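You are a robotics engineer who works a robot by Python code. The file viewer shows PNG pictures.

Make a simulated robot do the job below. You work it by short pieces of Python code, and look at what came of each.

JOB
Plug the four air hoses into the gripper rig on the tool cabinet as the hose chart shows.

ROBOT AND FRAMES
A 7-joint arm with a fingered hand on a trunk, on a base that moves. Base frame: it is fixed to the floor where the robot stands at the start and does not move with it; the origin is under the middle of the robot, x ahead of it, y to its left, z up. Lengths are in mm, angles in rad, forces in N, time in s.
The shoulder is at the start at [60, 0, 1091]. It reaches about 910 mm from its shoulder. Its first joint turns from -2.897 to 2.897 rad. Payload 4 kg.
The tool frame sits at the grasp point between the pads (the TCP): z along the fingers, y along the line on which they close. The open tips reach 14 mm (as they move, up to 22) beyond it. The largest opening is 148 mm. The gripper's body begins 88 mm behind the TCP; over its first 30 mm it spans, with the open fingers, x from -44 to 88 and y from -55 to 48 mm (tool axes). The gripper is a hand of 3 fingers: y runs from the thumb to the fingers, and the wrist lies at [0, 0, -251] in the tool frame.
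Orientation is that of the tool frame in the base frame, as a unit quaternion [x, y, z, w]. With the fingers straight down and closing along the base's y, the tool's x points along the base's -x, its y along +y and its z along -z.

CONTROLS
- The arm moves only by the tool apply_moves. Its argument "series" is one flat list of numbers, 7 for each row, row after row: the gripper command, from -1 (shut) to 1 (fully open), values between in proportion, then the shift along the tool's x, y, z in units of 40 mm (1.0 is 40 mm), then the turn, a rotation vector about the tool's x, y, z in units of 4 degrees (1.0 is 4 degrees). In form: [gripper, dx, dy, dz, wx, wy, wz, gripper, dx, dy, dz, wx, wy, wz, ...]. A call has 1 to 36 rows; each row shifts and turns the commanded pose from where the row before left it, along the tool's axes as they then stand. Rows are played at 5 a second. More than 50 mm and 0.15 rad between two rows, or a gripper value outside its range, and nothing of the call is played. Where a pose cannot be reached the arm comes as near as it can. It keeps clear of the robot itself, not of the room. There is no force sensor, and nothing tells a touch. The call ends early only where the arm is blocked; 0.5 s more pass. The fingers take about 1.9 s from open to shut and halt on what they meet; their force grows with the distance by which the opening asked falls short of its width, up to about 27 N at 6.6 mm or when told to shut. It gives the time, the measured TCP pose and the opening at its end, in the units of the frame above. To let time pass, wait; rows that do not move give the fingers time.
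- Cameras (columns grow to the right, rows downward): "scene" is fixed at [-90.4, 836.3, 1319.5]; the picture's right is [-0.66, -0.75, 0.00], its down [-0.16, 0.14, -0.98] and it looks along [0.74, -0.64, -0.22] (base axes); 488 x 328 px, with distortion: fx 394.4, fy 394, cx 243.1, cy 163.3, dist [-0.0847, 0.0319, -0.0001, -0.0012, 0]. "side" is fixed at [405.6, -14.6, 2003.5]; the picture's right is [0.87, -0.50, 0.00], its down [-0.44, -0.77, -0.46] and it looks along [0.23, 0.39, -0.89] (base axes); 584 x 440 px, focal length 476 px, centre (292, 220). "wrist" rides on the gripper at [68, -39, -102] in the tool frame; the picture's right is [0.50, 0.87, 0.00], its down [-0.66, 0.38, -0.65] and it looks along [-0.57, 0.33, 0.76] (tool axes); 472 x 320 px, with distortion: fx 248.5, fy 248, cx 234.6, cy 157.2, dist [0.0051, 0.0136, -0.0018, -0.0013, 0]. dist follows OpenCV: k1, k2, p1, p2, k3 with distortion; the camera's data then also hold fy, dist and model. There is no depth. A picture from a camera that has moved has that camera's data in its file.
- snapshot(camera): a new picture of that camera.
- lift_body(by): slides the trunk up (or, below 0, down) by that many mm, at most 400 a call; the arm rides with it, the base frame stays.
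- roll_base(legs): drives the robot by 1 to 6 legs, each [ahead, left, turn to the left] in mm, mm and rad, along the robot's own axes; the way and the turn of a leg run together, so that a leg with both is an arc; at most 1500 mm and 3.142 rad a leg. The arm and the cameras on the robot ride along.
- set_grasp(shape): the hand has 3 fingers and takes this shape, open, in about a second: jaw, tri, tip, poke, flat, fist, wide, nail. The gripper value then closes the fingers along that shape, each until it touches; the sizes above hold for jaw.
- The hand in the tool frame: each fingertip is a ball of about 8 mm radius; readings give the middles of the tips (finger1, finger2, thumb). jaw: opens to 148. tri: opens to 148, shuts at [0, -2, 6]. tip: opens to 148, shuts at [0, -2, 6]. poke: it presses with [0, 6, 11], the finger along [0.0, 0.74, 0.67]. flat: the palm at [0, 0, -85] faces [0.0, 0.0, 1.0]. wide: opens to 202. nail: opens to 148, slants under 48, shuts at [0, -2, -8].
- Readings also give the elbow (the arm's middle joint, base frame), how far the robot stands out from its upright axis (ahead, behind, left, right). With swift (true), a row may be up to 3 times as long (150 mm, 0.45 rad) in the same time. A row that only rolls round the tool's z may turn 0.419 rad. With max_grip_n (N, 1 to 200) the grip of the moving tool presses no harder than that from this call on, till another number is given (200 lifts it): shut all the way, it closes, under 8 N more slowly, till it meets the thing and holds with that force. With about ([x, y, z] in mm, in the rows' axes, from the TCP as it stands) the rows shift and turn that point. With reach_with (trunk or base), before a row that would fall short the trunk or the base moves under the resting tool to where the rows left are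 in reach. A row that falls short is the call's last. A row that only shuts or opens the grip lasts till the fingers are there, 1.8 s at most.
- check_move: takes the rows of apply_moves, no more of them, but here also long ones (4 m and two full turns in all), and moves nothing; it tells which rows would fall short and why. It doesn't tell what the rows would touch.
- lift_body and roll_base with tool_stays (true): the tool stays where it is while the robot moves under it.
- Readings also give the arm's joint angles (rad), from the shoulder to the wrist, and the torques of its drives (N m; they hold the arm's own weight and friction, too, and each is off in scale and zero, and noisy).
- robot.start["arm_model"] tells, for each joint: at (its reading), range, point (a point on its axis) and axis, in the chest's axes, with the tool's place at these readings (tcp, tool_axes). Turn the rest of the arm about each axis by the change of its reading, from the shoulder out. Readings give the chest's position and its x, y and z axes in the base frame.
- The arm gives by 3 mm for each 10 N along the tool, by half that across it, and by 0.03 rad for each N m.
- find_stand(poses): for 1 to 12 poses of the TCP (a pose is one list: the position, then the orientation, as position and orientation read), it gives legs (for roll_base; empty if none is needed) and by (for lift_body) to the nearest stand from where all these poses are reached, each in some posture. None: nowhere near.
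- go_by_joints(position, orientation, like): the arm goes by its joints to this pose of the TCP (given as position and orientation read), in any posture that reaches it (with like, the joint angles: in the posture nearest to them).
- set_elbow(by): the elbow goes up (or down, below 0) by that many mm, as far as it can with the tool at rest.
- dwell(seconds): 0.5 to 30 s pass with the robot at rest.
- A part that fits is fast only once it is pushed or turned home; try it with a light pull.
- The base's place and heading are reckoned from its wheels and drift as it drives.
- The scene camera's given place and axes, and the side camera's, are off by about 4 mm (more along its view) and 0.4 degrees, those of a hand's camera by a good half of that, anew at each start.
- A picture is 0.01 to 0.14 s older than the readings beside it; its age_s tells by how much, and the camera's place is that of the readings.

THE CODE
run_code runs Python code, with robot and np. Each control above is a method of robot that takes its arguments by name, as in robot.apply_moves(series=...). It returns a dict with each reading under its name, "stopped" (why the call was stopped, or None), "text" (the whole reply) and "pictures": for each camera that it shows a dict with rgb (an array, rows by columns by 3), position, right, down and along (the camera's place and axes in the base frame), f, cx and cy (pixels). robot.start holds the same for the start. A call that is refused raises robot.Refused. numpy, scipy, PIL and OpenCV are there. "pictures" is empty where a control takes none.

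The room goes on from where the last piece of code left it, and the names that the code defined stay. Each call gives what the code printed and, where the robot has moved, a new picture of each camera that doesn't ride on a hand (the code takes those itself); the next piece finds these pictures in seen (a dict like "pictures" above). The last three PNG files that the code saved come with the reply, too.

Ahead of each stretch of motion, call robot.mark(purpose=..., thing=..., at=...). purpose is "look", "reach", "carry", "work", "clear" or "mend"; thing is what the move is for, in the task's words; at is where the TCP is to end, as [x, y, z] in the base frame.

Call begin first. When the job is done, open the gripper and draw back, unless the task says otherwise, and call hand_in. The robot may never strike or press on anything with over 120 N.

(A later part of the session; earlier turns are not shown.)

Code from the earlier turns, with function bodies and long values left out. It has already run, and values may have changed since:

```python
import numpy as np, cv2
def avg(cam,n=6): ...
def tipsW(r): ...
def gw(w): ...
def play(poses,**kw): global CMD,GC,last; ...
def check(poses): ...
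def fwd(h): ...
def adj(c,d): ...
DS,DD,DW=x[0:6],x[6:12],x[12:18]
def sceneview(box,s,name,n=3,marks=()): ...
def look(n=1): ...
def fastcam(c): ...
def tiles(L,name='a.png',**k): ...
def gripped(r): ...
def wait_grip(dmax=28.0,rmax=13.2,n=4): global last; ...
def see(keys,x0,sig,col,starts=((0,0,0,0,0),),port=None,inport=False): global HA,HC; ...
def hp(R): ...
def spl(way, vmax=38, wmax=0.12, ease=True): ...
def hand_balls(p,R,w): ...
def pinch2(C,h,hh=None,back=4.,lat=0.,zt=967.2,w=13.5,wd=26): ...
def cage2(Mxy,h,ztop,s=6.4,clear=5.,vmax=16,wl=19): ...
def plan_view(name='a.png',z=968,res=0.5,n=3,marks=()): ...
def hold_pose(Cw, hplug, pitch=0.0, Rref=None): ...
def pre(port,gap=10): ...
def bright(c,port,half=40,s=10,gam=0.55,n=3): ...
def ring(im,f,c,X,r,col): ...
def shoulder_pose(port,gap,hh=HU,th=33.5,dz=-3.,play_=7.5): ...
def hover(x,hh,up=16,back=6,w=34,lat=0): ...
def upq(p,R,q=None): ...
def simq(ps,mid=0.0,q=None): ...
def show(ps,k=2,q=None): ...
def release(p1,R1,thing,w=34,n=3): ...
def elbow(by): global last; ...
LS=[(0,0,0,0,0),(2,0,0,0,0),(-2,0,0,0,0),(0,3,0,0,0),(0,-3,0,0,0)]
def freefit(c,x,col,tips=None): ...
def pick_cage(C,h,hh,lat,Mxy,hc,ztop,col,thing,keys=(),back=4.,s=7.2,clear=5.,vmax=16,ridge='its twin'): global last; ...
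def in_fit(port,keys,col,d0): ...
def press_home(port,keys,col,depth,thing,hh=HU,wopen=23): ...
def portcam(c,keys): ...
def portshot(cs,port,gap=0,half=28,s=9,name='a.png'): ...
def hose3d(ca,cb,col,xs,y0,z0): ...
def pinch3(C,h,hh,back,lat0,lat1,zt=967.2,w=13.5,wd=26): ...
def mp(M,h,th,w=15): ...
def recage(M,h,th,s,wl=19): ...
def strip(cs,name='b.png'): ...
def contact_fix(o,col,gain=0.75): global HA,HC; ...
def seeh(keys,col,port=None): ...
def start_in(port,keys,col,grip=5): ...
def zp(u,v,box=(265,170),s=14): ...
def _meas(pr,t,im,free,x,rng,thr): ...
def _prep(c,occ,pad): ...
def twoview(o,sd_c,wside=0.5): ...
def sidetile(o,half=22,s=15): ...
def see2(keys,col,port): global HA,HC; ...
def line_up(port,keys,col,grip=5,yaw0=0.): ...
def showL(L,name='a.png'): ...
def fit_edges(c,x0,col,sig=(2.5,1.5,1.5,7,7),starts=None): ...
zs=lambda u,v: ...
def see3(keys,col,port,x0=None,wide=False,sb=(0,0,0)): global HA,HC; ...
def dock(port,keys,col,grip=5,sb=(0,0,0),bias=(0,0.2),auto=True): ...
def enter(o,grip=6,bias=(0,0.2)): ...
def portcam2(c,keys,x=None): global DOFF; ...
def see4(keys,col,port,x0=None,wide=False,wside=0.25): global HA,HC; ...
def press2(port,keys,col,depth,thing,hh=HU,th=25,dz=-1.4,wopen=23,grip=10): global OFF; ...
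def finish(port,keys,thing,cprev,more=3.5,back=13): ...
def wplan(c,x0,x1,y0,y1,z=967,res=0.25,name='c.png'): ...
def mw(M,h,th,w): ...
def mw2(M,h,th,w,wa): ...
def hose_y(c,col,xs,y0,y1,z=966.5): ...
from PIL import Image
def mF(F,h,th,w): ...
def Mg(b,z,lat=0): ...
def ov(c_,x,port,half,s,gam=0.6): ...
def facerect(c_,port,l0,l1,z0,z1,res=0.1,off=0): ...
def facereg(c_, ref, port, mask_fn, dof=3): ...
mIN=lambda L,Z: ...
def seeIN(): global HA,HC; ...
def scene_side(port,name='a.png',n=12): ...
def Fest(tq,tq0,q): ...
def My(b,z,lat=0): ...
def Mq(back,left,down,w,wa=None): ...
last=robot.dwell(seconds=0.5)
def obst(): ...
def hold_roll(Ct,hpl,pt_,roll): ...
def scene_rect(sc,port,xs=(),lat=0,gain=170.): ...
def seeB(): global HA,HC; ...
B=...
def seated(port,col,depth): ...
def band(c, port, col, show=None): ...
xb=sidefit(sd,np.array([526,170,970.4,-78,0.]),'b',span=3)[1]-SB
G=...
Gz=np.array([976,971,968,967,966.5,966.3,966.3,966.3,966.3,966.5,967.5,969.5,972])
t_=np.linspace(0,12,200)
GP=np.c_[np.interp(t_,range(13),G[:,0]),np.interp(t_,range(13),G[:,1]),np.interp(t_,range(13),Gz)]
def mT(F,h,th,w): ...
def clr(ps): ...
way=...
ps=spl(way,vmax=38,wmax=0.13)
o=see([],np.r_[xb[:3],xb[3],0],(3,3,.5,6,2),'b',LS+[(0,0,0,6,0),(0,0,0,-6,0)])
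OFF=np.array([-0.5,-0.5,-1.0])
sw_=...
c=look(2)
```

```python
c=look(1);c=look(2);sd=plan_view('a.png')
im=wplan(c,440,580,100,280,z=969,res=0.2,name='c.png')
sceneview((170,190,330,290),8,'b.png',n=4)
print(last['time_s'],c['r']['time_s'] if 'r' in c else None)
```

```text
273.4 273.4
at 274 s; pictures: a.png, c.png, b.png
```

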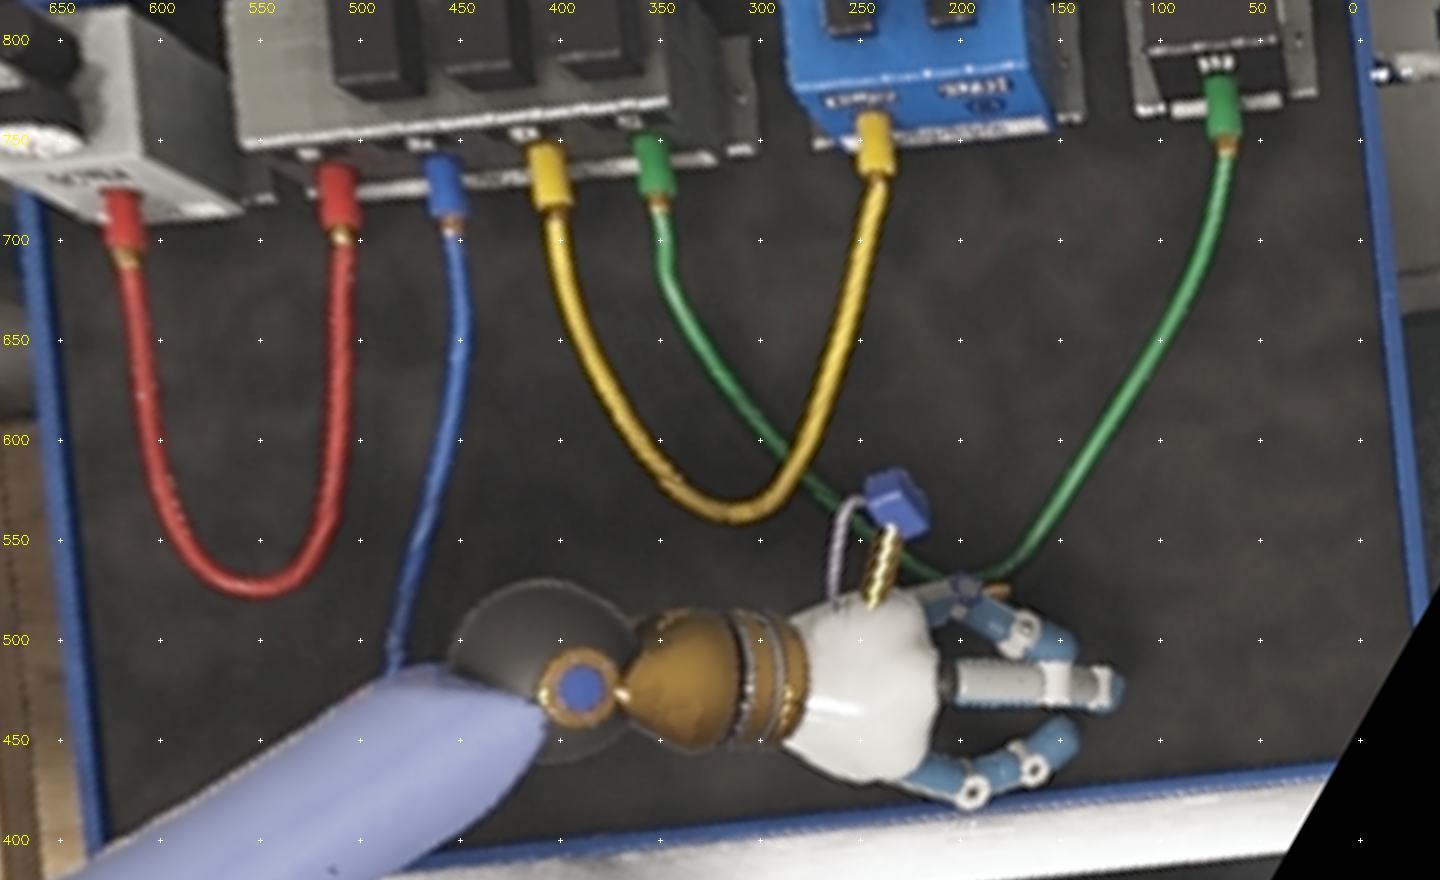

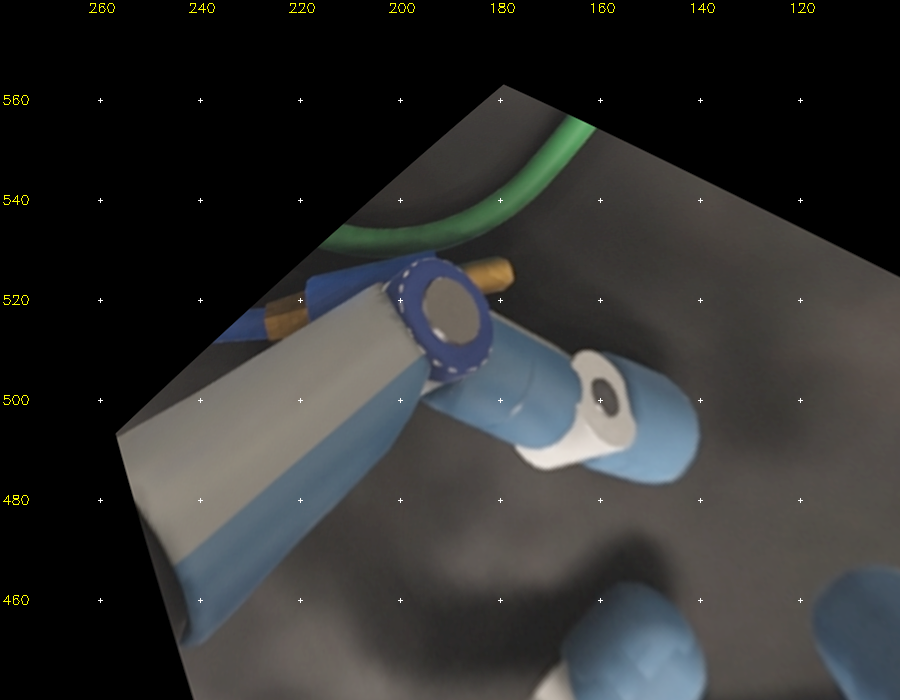

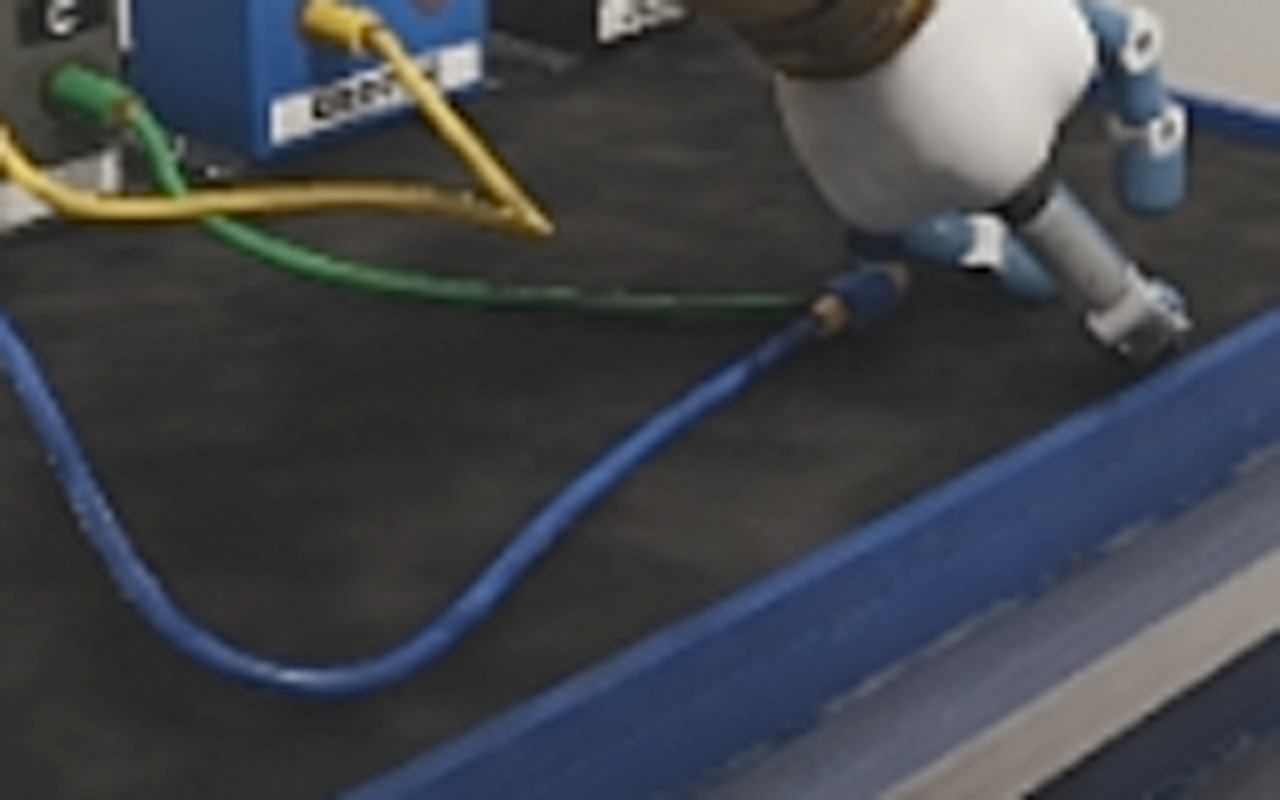

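```python
OFF=np.array([-0.5,-0.5,-1.0])
way=[mT([499,165,990],-87,44,29),mT([515,205,996],-81,45,27),mT([528.3,233,988],-77,45,26)]
ps=spl(way,vmax=30,wmax=0.1);show(ps,1)
robot.mark(purpose='mend',thing='blue hose, free plug: get the thumb in behind it',at=ps[-1][0].tolist())
play(ps);print(np.array(tipsW(last)).round(1))
o=see([],np.array([520,205,970.4,-77,0]),(3,3,.5,6,2),'b',LS+[(0,0,0,6,0),(0,0,0,-6,0)]);c=o['c']
tiles([o],'a.png')
im=wplan(c,460,600,140,300,z=967,res=0.2,name='c.png')
Image.fromarray(c['rgb']).resize((1416,960),Image.BICUBIC).save('b.png')
```

```text
6 rows
[[ 475.57  149.52  990.68  -88.5    43.39   -1.19    1.08   -1.34    2.16    0.36    0.65    2.35    0.    246.86  529.42 1291.75]
 [ 480.74  163.92 1002.51  -86.41   44.17   -1.23    1.05   -1.37    2.15    0.35    0.67    2.34    0.    234.    530.47 1301.38]
 [ 490.92  186.45 1006.23  -82.85   44.85   -1.28    1.03   -1.37    2.13    0.34    0.68    2.33    0.    220.82  533.69 1306.24]
 [ 501.92  208.81 1005.56  -79.41   45.     -1.31    1.03   -1.36    2.11    0.34    0.69    2.33    0.    211.04  538.12 1305.72]
 [ 508.04  220.36 1001.32  -77.71   45.     -1.32    1.04   -1.34    2.1     0.34    0.68    2.33    0.    208.2   540.9  1302.94]
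 [ 510.8   225.31  998.67  -77.     45.     -1.33    1.05   -1.33    2.09    0.34    0.68    2.33    0.    207.49  542.15 1301.26]]
t 275.3 p [ 508.9  226.  1000. ] err [-1.9   0.69  1.33] rot err deg [-0.27  0.15 -0.49] w 26.7
 tips [[18.4, 10.9, 6.3], [-17.9, 11.4, 6.4], [-0.3, -21.4, 6.1]] q [-1.337, 1.058, -1.34, 2.086, 0.351, 0.696, 2.335] tq [-0.53, -12.42, -6.12, -2.64, -0.34, -0.23, 0.17]
[[ 512.9  206.9 1010.7]
 [ 490.   224.2  988.6]
 [ 526.1  233.3  987.9]]
  ports [] cmd-true [ 1.11 -0.37 -0.86] plug [520.44 205.19 970.23 -78.69  -3.17] q [1.   0.88] tips [[-4.9, -6.3, 39.8], [-25.1, -25.4, 16.5], [-26.9, 11.7, 15.7]]
at 275 s; pictures: scene, side, a.png, c.png, b.png
```

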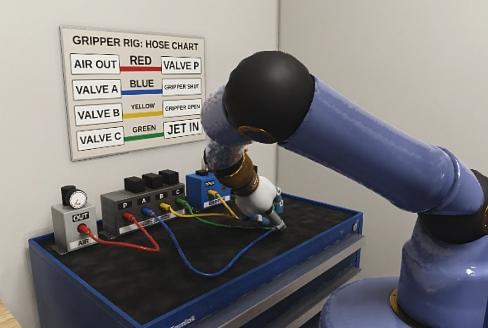

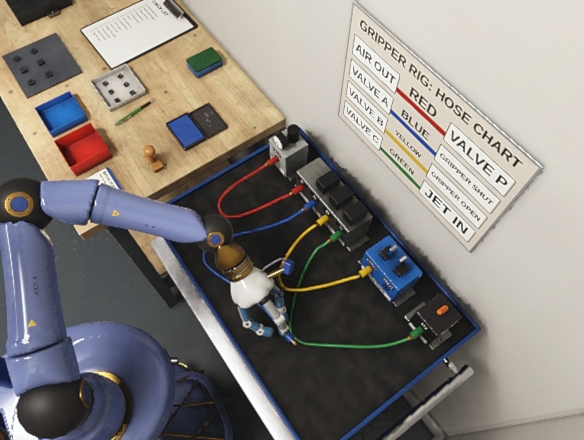

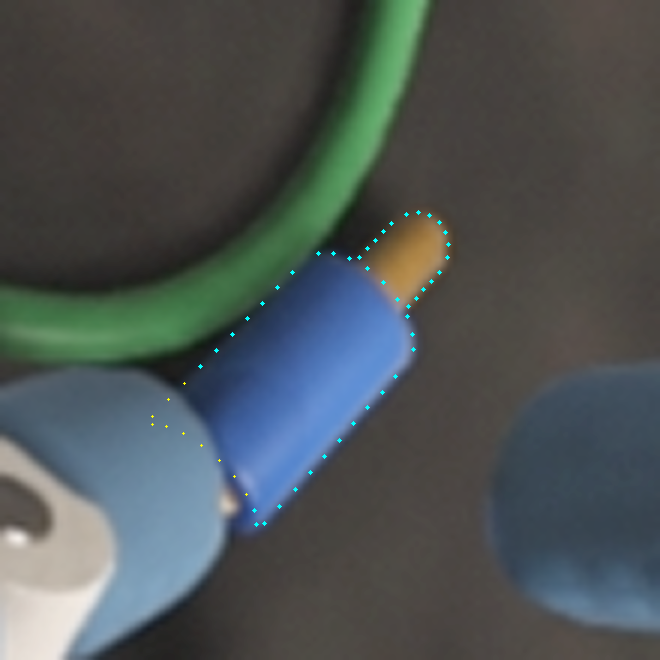

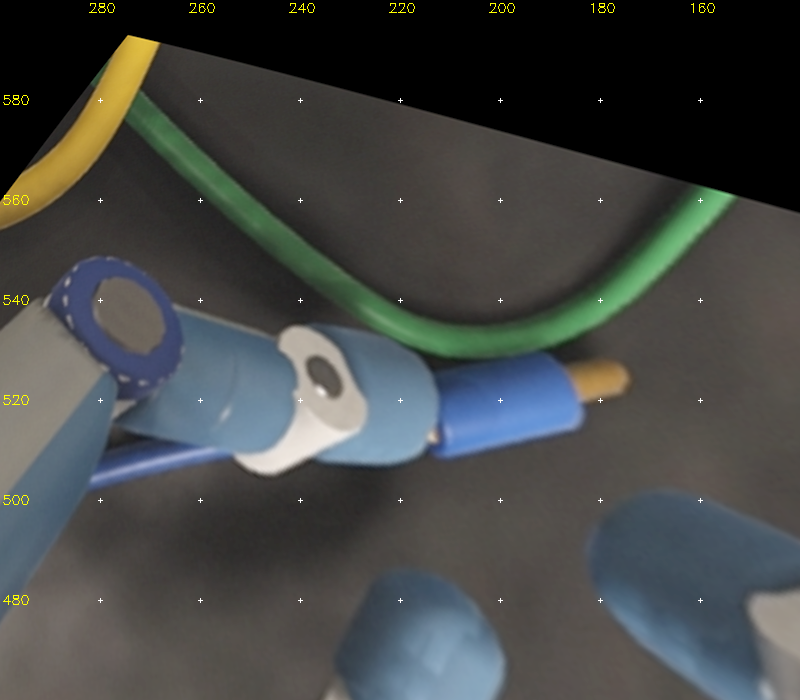

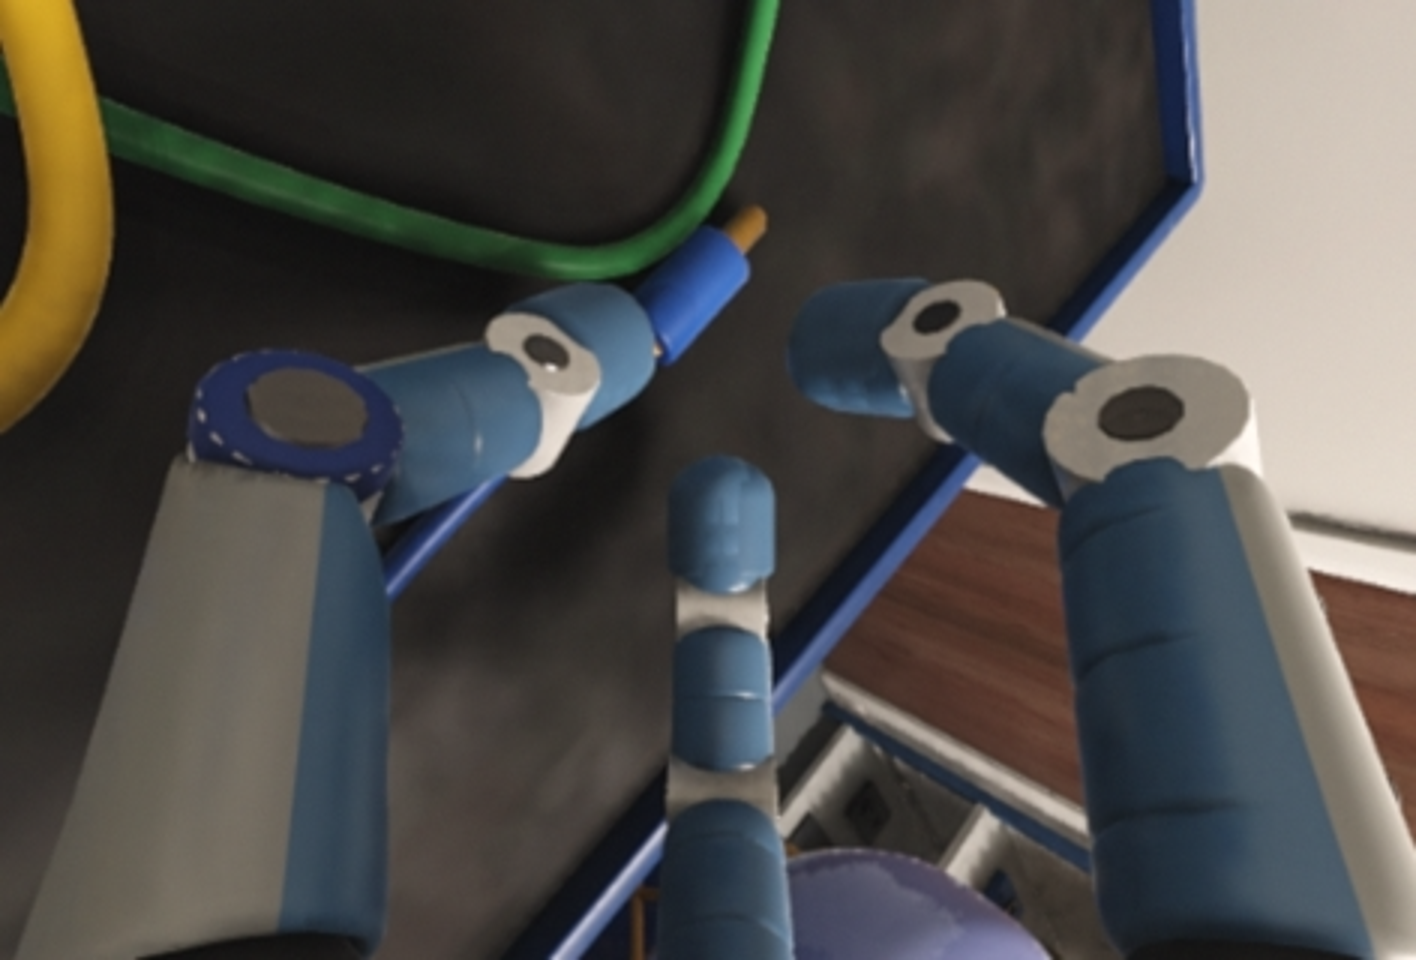

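```python
OFF=np.array([0.8,-0.3,-0.9]);Cb=np.array([520.4,205.2,970.4]);hb=-78.5
def PB(a,l,z): m=Cb+fwd(hb)*a+fwd(hb+90)*l;m[2]=z;return m
sw_=[mT(PB(-29,13.5,978),-77,45,26),mT(PB(-29,13.5,971),-77,45,26),mT(PB(-27,14.3,968.7),-77,45,26),mT(PB(-21,15.8,968.3),-77,45,26),mT(PB(-14,16.2,968.3),-77,44,26),mT(PB(-8,15.5,968.3),-77,43,26),mT(PB(-5.5,11,968.5),-78,41,25),mT(PB(-5,5,968.7),-79,38,24),mT(PB(-5,-1.5,969),-80,35.5,23)]
robot.mark(purpose='mend',thing='blue hose, free plug: get the thumb in between it and the green hose',at=sw_[-1][0].tolist())
play(sw_);print(np.array(tipsW(last)).round(1))
o=see([],np.array([506,203,970.4,-83,0]),(5,5,.5,8,2),'b',LS+[(0,0,0,6,0),(0,0,0,-6,0),(0,7,0,0,0),(0,-7,0,0,0)]);c=o['c']
tiles([o],'a.png')
im=wplan(c,440,580,140,300,z=967,res=0.2,name='c.png')
Image.fromarray(c['rgb']).resize((1416,960),Image.BICUBIC).save('b.png')
```

```text
t 278.0 p [502.4 205.7 980.1] err [ 0.16 -0.1   0.58] rot err deg [-0.15 -0.24 -0.25] w 22.2
 tips [[15.9, 10.4, 5.6], [-15.6, 8.9, 6.9], [0.1, -19.7, 6.3]] q [-1.347, 1.255, -1.318, 2.093, 0.368, 0.677, 2.447] tq [-0.67, -12.9, -6.57, -0.82, -0.34, -0.09, 0.09]
[[503.9 190.2 992.3]
 [487.2 202.7 968.7]
 [519.2 209.1 968.6]]
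  ports [] cmd-true [ 0.57  0.23 -1.46] plug [504.6  202.16 970.4  -80.75  -0.93] q [1.   0.78] tips [[11.3, -3.3, 23.0], [-3.3, -17.8, -0.9], [-4.4, 14.8, -1.1]]
at 278 s; pictures: scene, side, a.png, c.png, b.png
```

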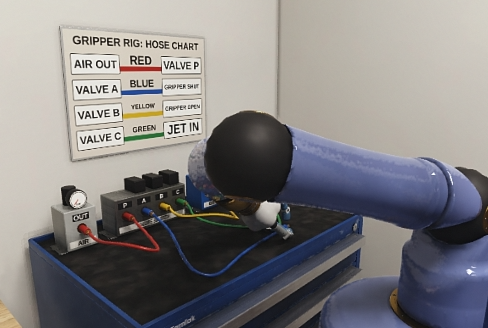

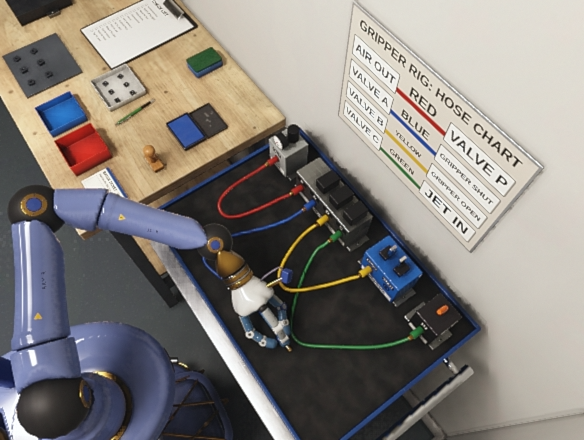

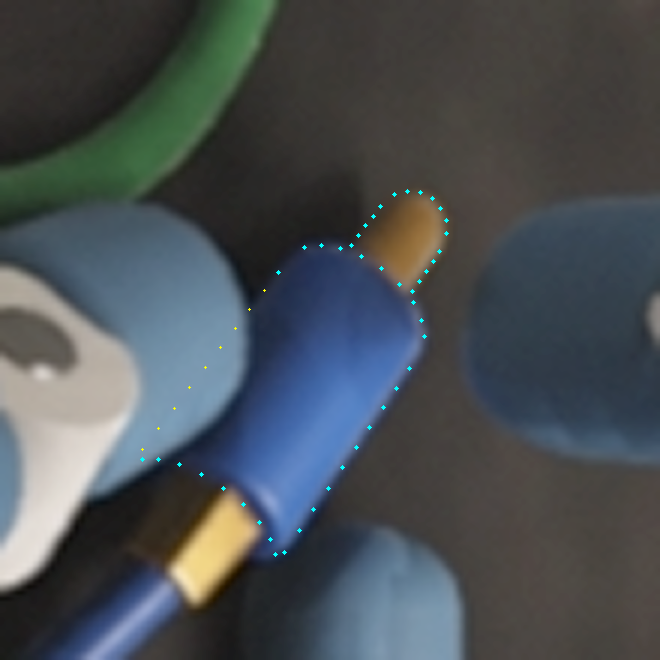

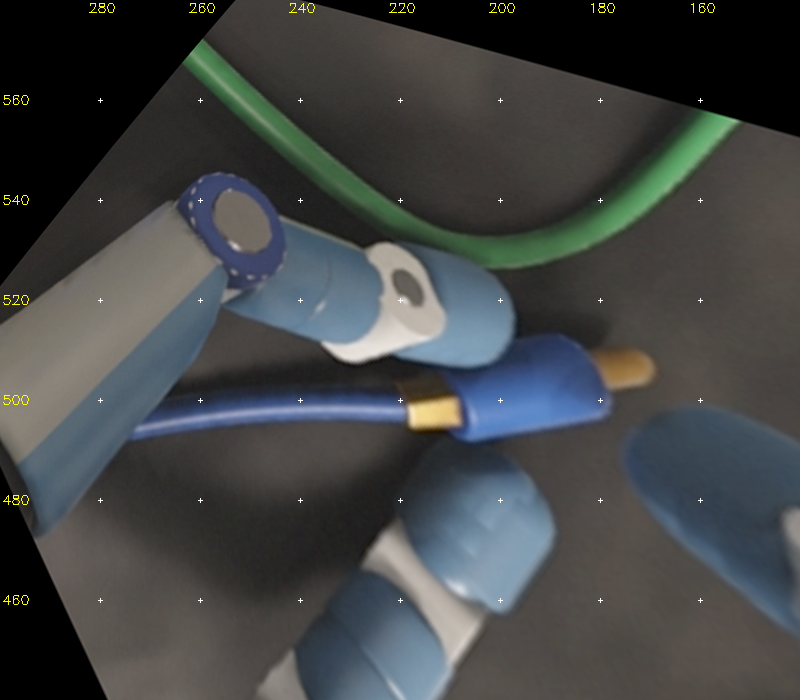

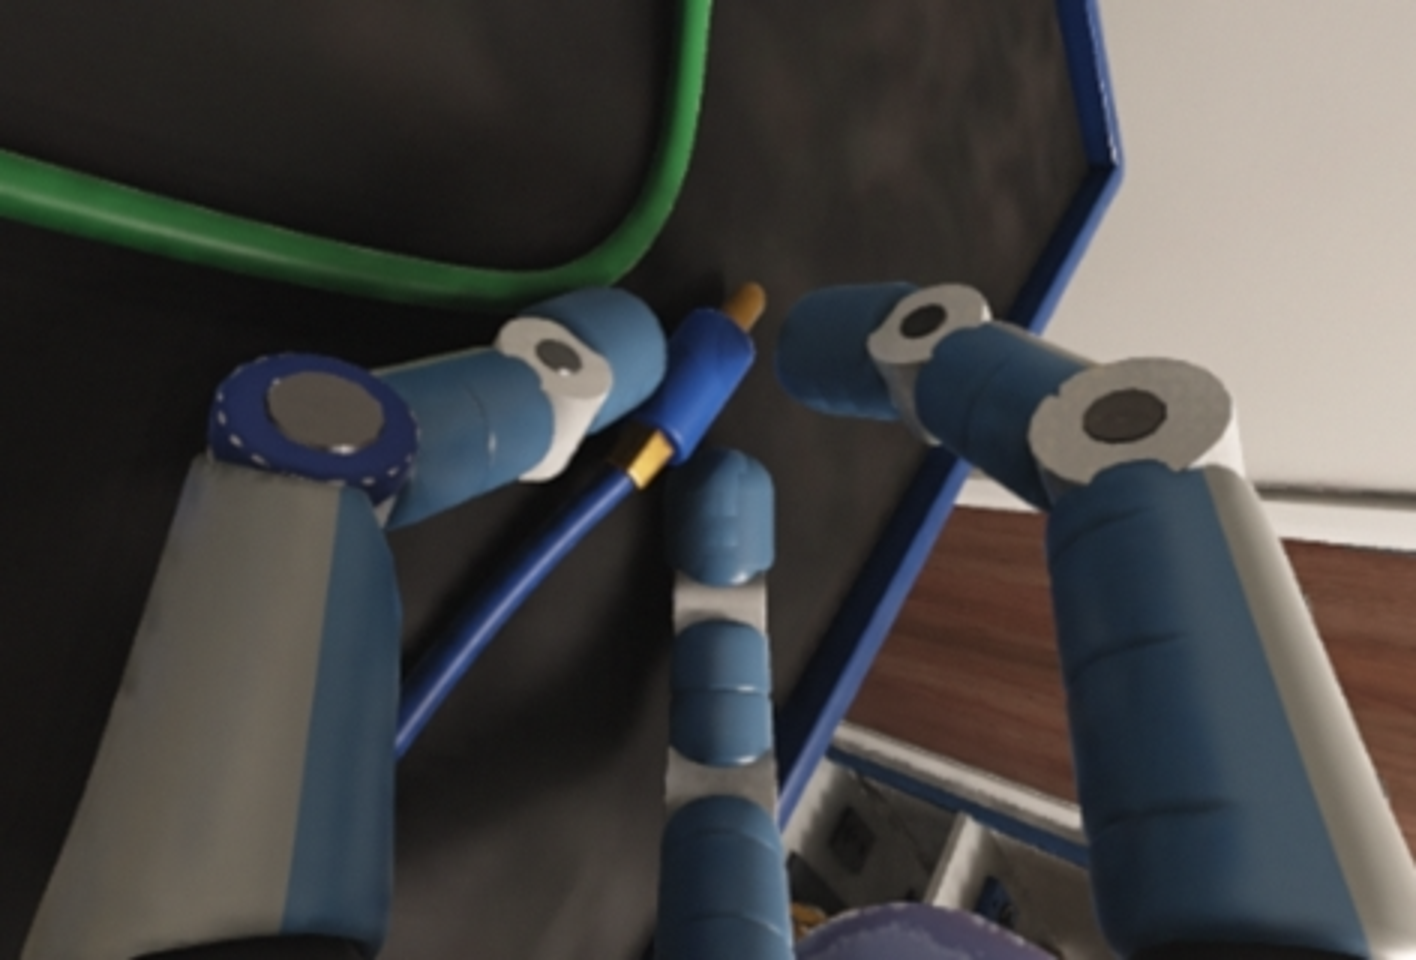

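```python
OFF=np.array([0.5,0.1,-0.9]);Cb=o['x'][:3].copy();hb=o['x'][3]
pG=mp(PB(-4,-1.2,967.3),-80,35,17)
ps=[(pG[0]+[0,0,1],pG[1],gw(21)),(pG[0],pG[1],gw(13.5)),(pG[0],pG[1],gw(13.5))]
robot.mark(purpose='reach',thing='blue hose, free plug',at=ps[-1][0].tolist())
play(ps,max_grip_n=4.5)
print(wait_grip(rmax=14,n=2),gripped(last));print(np.array(tipsW(last)).round(1))
o=see([],np.r_[PB(0,-1,970.4),hb,0],(2,2,.5,6,2),'b',LS+[(0,0,0,4,0),(0,0,0,-4,0)]);c=o['c']
tiles([o],'a.png')
im=wplan(c,470,580,150,260,z=966.3,res=0.15,name='c.png')
def hose_x(c,col,ys,x0,x1,z=966.3):
    pr=fastcam(c)[0];out=[]
    for y in ys:
        X,Y=np.meshgrid(np.arange(x0,x1,0.2),y+np.arange(-1,1.1,.5));p=pr(np.stack([X,Y,X*0+z],-1)).astype(np.float32)
        v=cv2.remap(c['rgb'].astype(np.float32),p[...,0],p[...,1],cv2.INTER_LINEAR).mean(0)
        s=v[:,1]-(v[:,0]+v[:,2])/2;s=s-np.percentile(s,20);m=s>0.35*s.max()
        out.append((y,(X[0][m].min()+X[0][m].max())/2,m.sum()*0.2,s.max()))
    return np.array(out)
print(hose_x(c,'g',range(175,225,5),520,550).round(1))
```

```text
t 279.1 p [501.8 207.7 977.4] err [-1.44  1.5   0.8 ] rot err deg [-0.2   0.   -0.49] w 18.7
 tips [[9.8, 5.5, 3.3], [-11.9, 8.8, 5.1], [-0.1, -14.8, 5.0]] q [-1.346, 1.265, -1.311, 2.087, 0.37, 0.679, 2.452] tq [0.01, -13.06, -5.89, -0.12, -0.3, 0.14, 0.02]
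True (np.float64(26.385791631103285), np.float64(11.2370489570875))
[[503.4 198.7 984.7]
 [488.5 204.7 969.6]
 [514.4 210.  968.4]]
  ports [] cmd-true [ 0.55 -0.58 -1.36] plug [503.37 202.42 970.45 -78.96  -1.18] q [0.9  0.77] tips [[4.4, 0.1, 14.9], [-3.9, -13.4, -0.3], [-4.2, 12.9, -1.6]]
[[175.  538.6   7.4  66.3]
 [180.  535.3   6.8  64.3]
 [185.  533.    6.2  58.8]
 [190.  531.4   5.8  50.3]
 [195.  530.4   5.8  41.6]
 [200.  529.9   6.   38.2]
 [205.  530.3   6.   33. ]
 [210.  531.3   5.6  33.6]
 [215.  533.4   5.4  33.8]
 [220.  535.9   6.   34.8]]
at 279 s; pictures: scene, side, a.png, c.png
```

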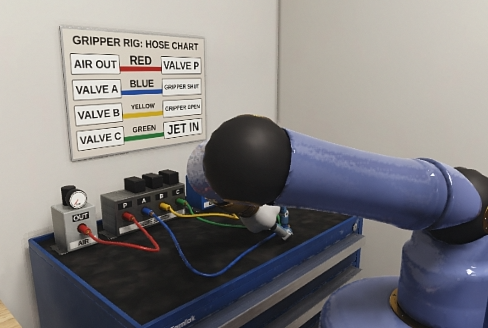

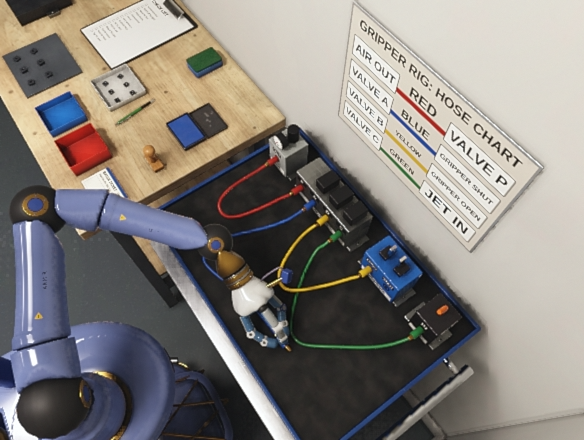

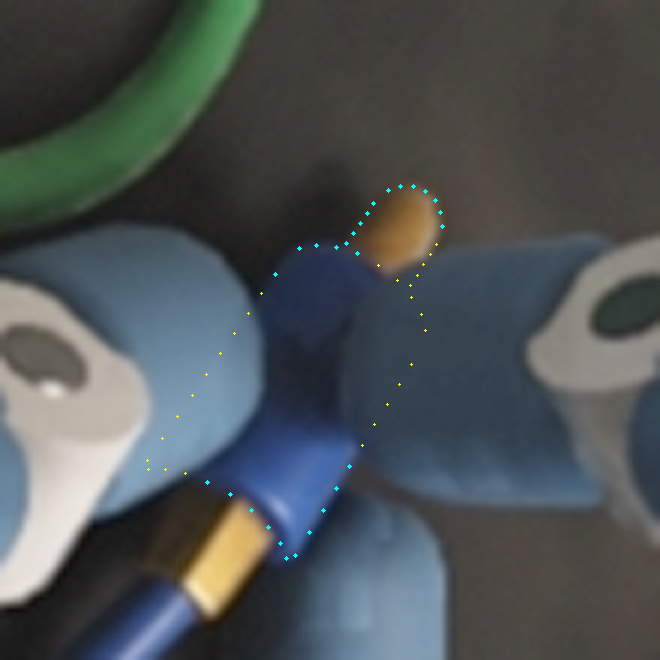

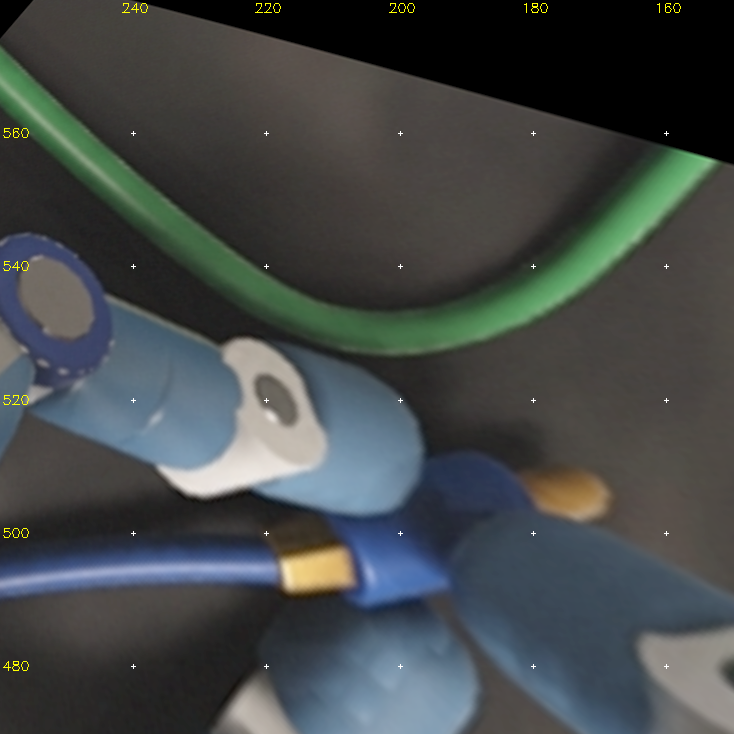

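```python
OFF=np.array([1.0,-0.3,-0.7])
a,b=cage2([529.8,196.5],-80,967.5,s=5.2,clear=6.5,vmax=14);show(a,1)
robot.mark(purpose='carry',thing='blue hose, free plug: rest it on the green hose to take a full grip',at=a[-1][0].tolist())
play(a);print(gripped(last));print(np.array(tipsW(last)).round(1))
o=see([],np.array([530.5,192.5,976.5,-78,3]),(2,2,1.5,6,5),'b',LS+[(0,0,0,5,0),(0,0,0,-5,0)]);c=o['c']
tiles([o],'a.png')
im=wplan(c,480,590,140,250,z=966.3,res=0.15,name='c.png')
print(hose_x(c,'g',list(range(165,185,5))+list(range(225,245,5)),520,565).round(1))
sd=adj(avg('side',2),DD);wplan(sd,480,590,140,250,z=966.3,res=0.15,name='b.png');
```

```text
6 rows
[[ 503.26  206.19  981.18  -80.     35.     -1.34    1.26   -1.32    2.09    0.36    0.67    2.44    0.    208.38  571.   1235.65]
 [ 505.91  205.27  989.79  -80.     35.     -1.34    1.24   -1.34    2.09    0.35    0.68    2.43    0.    208.87  569.4  1240.09]
 [ 516.33  201.65  991.09  -80.     35.     -1.31    1.25   -1.34    2.05    0.35    0.69    2.42    0.    218.63  566.04 1239.35]
 [ 527.17  197.89  991.09  -80.     35.     -1.28    1.25   -1.33    2.02    0.35    0.69    2.42    0.    228.89  562.39 1237.73]
 [ 530.72  196.66  987.46  -80.     35.     -1.26    1.26   -1.32    2.01    0.35    0.69    2.42    0.    233.02  561.44 1235.12]
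 [ 530.72  196.66  984.59  -80.     35.     -1.26    1.26   -1.32    2.01    0.36    0.68    2.42    0.    233.66  561.67 1233.49]]
t 280.7 p [530.2 197.4 985.9] err [-0.52  0.74  1.31] rot err deg [-0.09  0.17 -0.28] w 17.6
 tips [[10.7, 5.9, 3.5], [-14.5, 8.2, 5.5], [-0.5, -15.5, 5.7]] q [-1.265, 1.267, -1.319, 2.002, 0.358, 0.698, 2.426] tq [-0.84, -13.74, -7.22, -0.84, -0.55, -0.36, 0.07]
(np.float64(27.52689593833638), np.float64(12.216471820493492))
[[532.1 187.7 993.9]
 [516.  195.3 975.9]
 [543.2 199.6 975.9]]
  ports [] cmd-true [ 1.34 -0.16 -1.4 ] plug [529.71 192.04 976.63 -80.12  -1.53] q [1.   0.84] tips [[4.6, 0.7, 17.5], [-5.1, -13.9, -0.8], [-4.7, 13.6, -0.8]]
[[165.  546.    9.4  58.7]
 [170.  542.8   9.4  44.7]
 [175.  550.1  29.6  17.3]
 [180.  549.5  30.8   9.9]
 [225.  534.4   3.8   8.9]
 [230.  544.3  31.6   5.6]
 [235.  541.9  32.6   9.6]
 [240.  543.4  34.    9.2]]
at 281 s; pictures: scene, side, a.png, c.png, b.png
```

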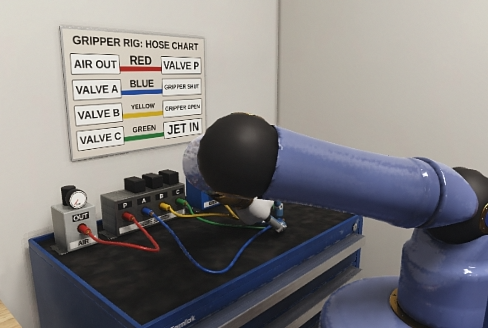

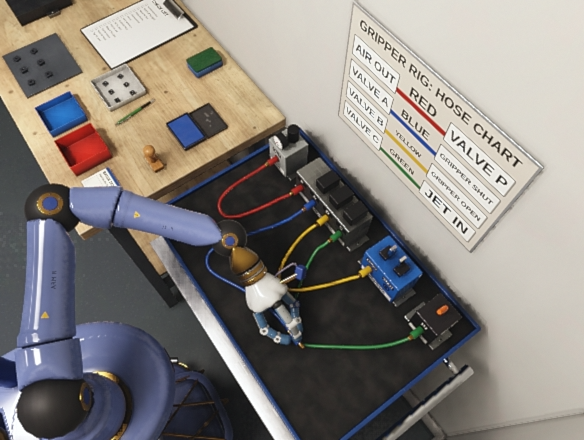

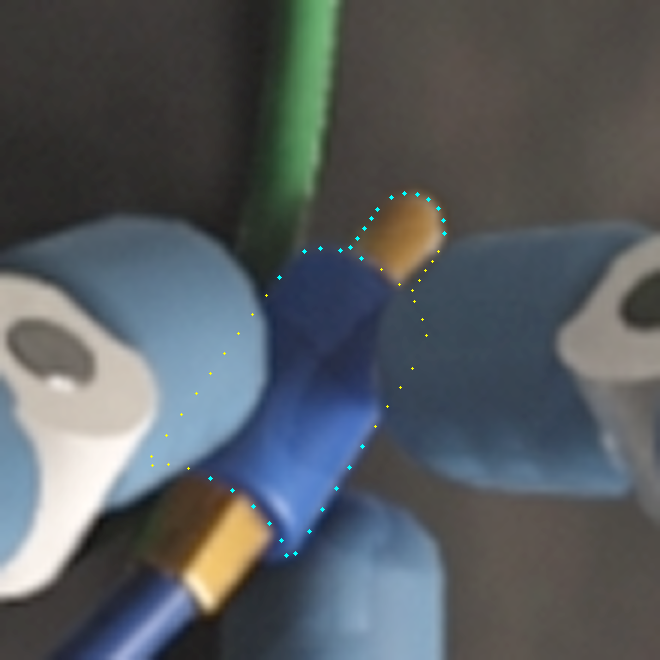

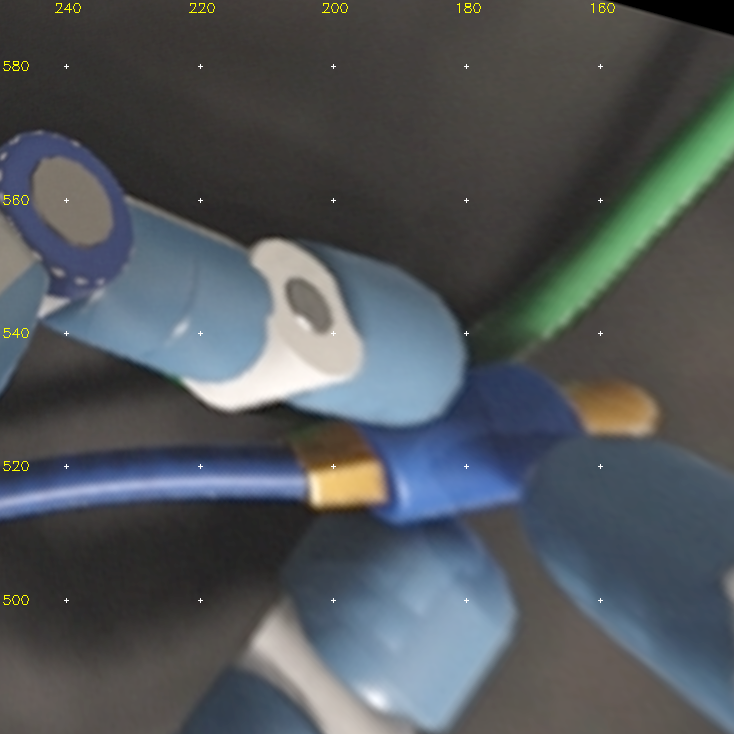

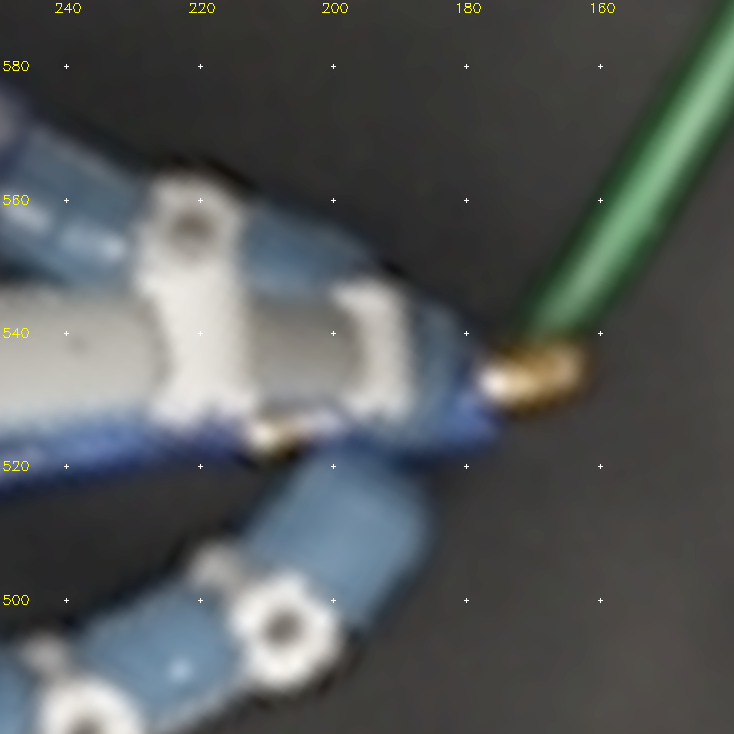

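```python
M0=np.array([530.1,196.5,975.5]);bk=-fwd(-80)
def Mq(back,down,w,wa): return mw2(M0+bk*back-[0,0,down],-80,34,w,wa)
b=[Mq(0.3,2.3,15,19),Mq(1,5.5,14,19),Mq(1.5,7.3,13,19)];b+=[(b[-1][0],b[-1][1],-1)]*2
robot.mark(purpose='carry',thing='blue hose, free plug: take a full grip on it',at=b[-1][0].tolist())
play(b,max_grip_n=6);last=robot.dwell(seconds=0.5);print(last['fingertips'],last['grip_width'],gripped(last));print(np.array(tipsW(last)).round(1))
o=see([],np.array([530.5,192.5,976,-78,0]),(2,2,1.5,6,5),'b',LS+[(0,0,0,6,0),(0,0,0,-6,0),(0,0,0,0,-5)]);c=o['c']
tiles([o],'a.png')
Image.fromarray(c['rgb']).resize((1416,960),Image.BICUBIC).save('b.png')
```

```text
t 282.4 p [530.1 198.7 978.3] err [-0.58  0.12  1.43] rot err deg [-0.21  0.24 -0.43] w 17.7
 tips [[12.8, 7.0, 4.6], [-12.4, 8.3, 4.5], [-0.3, -13.5, 4.9]] q [-1.265, 1.283, -1.299, 1.993, 0.333, 0.696, 2.47] tq [-0.55, -13.19, -6.18, -0.76, -0.23, 0.08, 0.09]
[[12.3, 7.4, 4.6], [-12.4, 8.3, 4.5], [-0.3, -13.5, 4.9]] 17.6 (np.float64(24.936118382779625), np.float64(14.352112466548595))
[[531.9 187.1 987.7]
 [516.9 196.5 970.4]
 [541.5 200.5 969.7]]
  ports [] cmd-true [ 0.6  -0.05 -1.07] plug [531.78 193.18 976.08 -79.29  -3.65] q [1.   0.77] tips [[5.4, -1.1, 11.6], [-5.5, -14.1, -6.4], [-4.8, 10.8, -7.1]]
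at 283 s; pictures: scene, side, a.png, b.png
```

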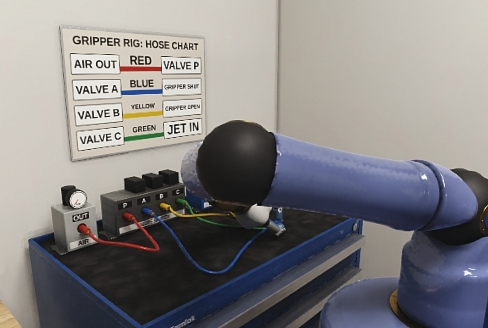

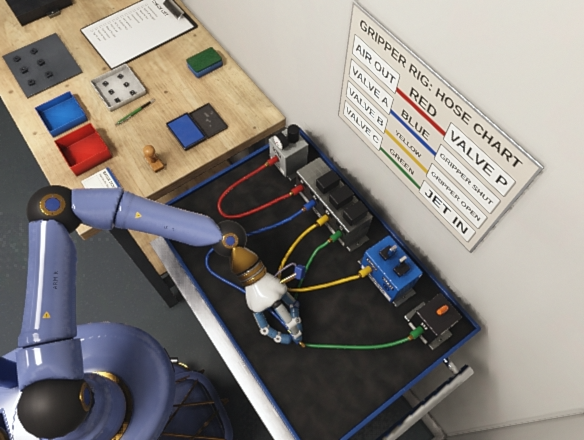

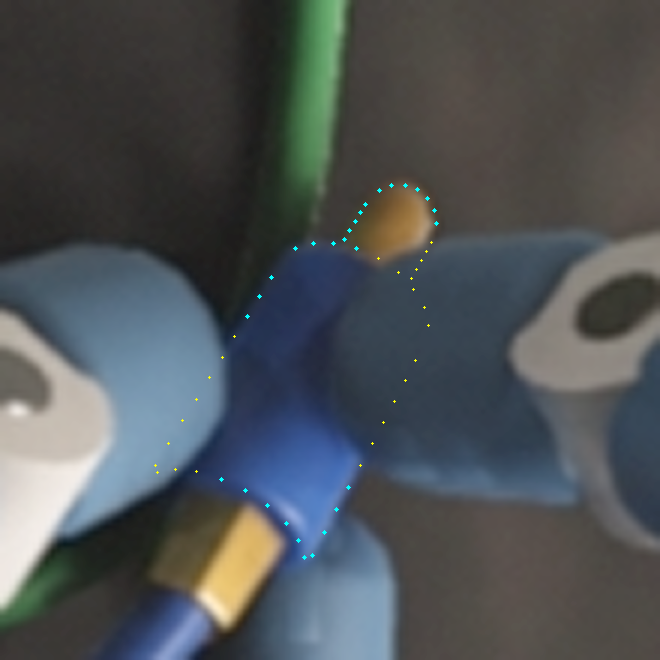

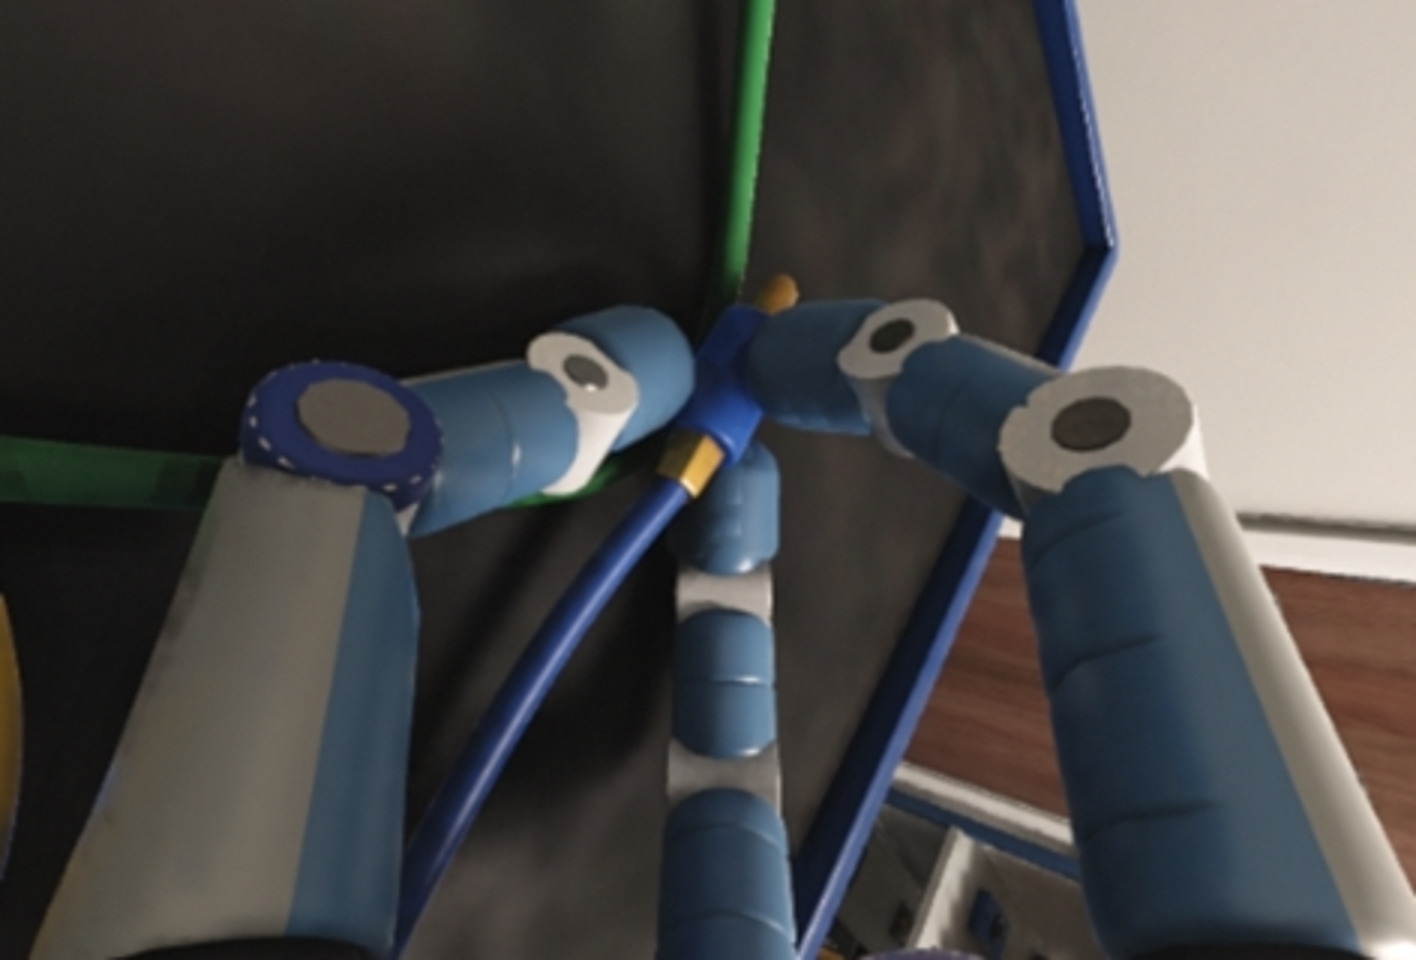

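```python
o=contact_fix(o,'b');OFF=np.array([0.,-0.3,-0.7])
way=[hold_pose([537,190,1000],-76,0),hold_pose([590,172,1014],-50,3),hold_pose([660,165,1016],-15,3),hold_pose([700,171,1013],8,1),hold_pose(pre('SHUT',13),17,0)]
psC=spl(way,vmax=34,wmax=0.12);show(psC,1);check(psC)
Y_=np.array([[711,228.5,1012],[680,235,1009],[650,243,1005],[620,256,1003],[590,273,1001],[565,290,1000],[555,305,1000]],float);t_=np.linspace(0,6,60);YP=np.stack([np.interp(t_,range(7),Y_[:,i]) for i in range(3)],1)
print([(np.linalg.norm((B:=hand_balls(p,R,16))[:,None,:3]-YP[None],axis=2)-B[:,None,3]-3.3).min().round(0) for p,R,g in psC])
```

```text
ray shift 1.7 -> [531.11 192.09 975.03 -78.65  -3.22] [1.   0.74] [[4.5, -0.3, 12.5], [-6.7, -13.1, -5.4], [-5.8, 11.8, -6.0]] None
17 rows
[[ 531.8   198.06  989.82  -79.48   32.34   -1.28    1.29   -1.32    2.      0.32    0.69    2.47    0.    227.64  564.98 1225.02]
 [ 540.37  194.18 1005.64  -75.27   29.82   -1.31    1.29   -1.35    2.03    0.29    0.62    2.44    0.    220.26  567.77 1225.71]
 [ 552.93  188.68 1010.22  -68.75   28.77   -1.32    1.26   -1.35    2.09    0.27    0.47    2.38    0.    217.47  566.64 1233.12]
 [ 565.5   183.63 1012.99  -62.19   28.09   -1.31    1.23   -1.33    2.15    0.26    0.31    2.32    0.    218.47  562.59 1244.19]
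 [ 578.11  179.24 1014.82  -55.61   27.68   -1.29    1.18   -1.31    2.2     0.23    0.15    2.26    0.    223.5   554.94 1258.93]
 [ 590.81  176.01 1015.75  -49.02   27.6    -1.25    1.12   -1.29    2.24    0.19   -0.02    2.2     0.    232.5   542.71 1277.14]
 [ 603.71  173.26 1016.34  -42.43   27.6    -1.19    1.05   -1.25    2.27    0.14   -0.18    2.15    0.    244.93  526.05 1296.16]
 [ 616.66  170.79 1016.81  -35.85   27.6    -1.11    0.99   -1.21    2.3     0.05   -0.34    2.1     0.    259.68  505.7  1313.72]
 [ 629.53  168.74 1017.16  -29.26   27.6    -1.02    0.93   -1.18    2.31   -0.05   -0.48    2.06    0.    275.51  482.87 1328.25]
 [ 642.17  167.28 1017.39  -22.67   27.6    -0.92    0.89   -1.14    2.3    -0.16   -0.62    2.03    0.    291.35  459.07 1338.85]
 [ 654.39  166.75 1017.47  -16.08   27.6    -0.82    0.86   -1.1     2.28   -0.29   -0.73    2.01    0.    306.47  435.8  1345.25]
 [ 666.37  167.16 1017.06   -9.51   27.88   -0.72    0.85   -1.07    2.25   -0.42   -0.84    2.      0.    320.51  413.12 1348.52]
 [ 678.12  168.12 1016.17   -2.96   28.51   -0.63    0.84   -1.04    2.19   -0.56   -0.92    2.      0.    333.45  391.62 1348.88]
 [ 689.08  169.42 1015.11    3.57   29.29   -0.54    0.85   -1.02    2.13   -0.7    -1.      2.01    0.    345.53  372.03 1346.24]
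 [ 698.38  170.93 1014.25   10.11   29.99   -0.46    0.87   -1.      2.05   -0.82   -1.07    2.02    0.    356.93  354.28 1341.01]
 [ 702.87  172.05 1013.8    13.7    30.39   -0.42    0.88   -0.99    2.01   -0.88   -1.12    2.03    0.    362.87  345.37 1337.19]
 [ 704.52  172.68 1013.59   15.33   30.6    -0.4     0.89   -0.99    1.99   -0.91   -1.14    2.03    0.    365.39  341.57 1335.39]]
every row is in reach
fingertips at the last pose, as now bent (base frame): [[715.0, 175.0, 1023.0], [708.0, 160.0, 1006.0], [701.0, 184.0, 1005.0]]
[np.float64(8.0), np.float64(14.0), np.float64(16.0), np.float64(17.0), np.float64(17.0), np.float64(17.0), np.float64(17.0), np.float64(18.0), np.float64(19.0), np.float64(20.0), np.float64(21.0), np.float64(22.0), np.float64(23.0), np.float64(25.0), np.float64(27.0), np.float64(28.0), np.float64(28.0)]
at 283 s; pictures: scene, side
```

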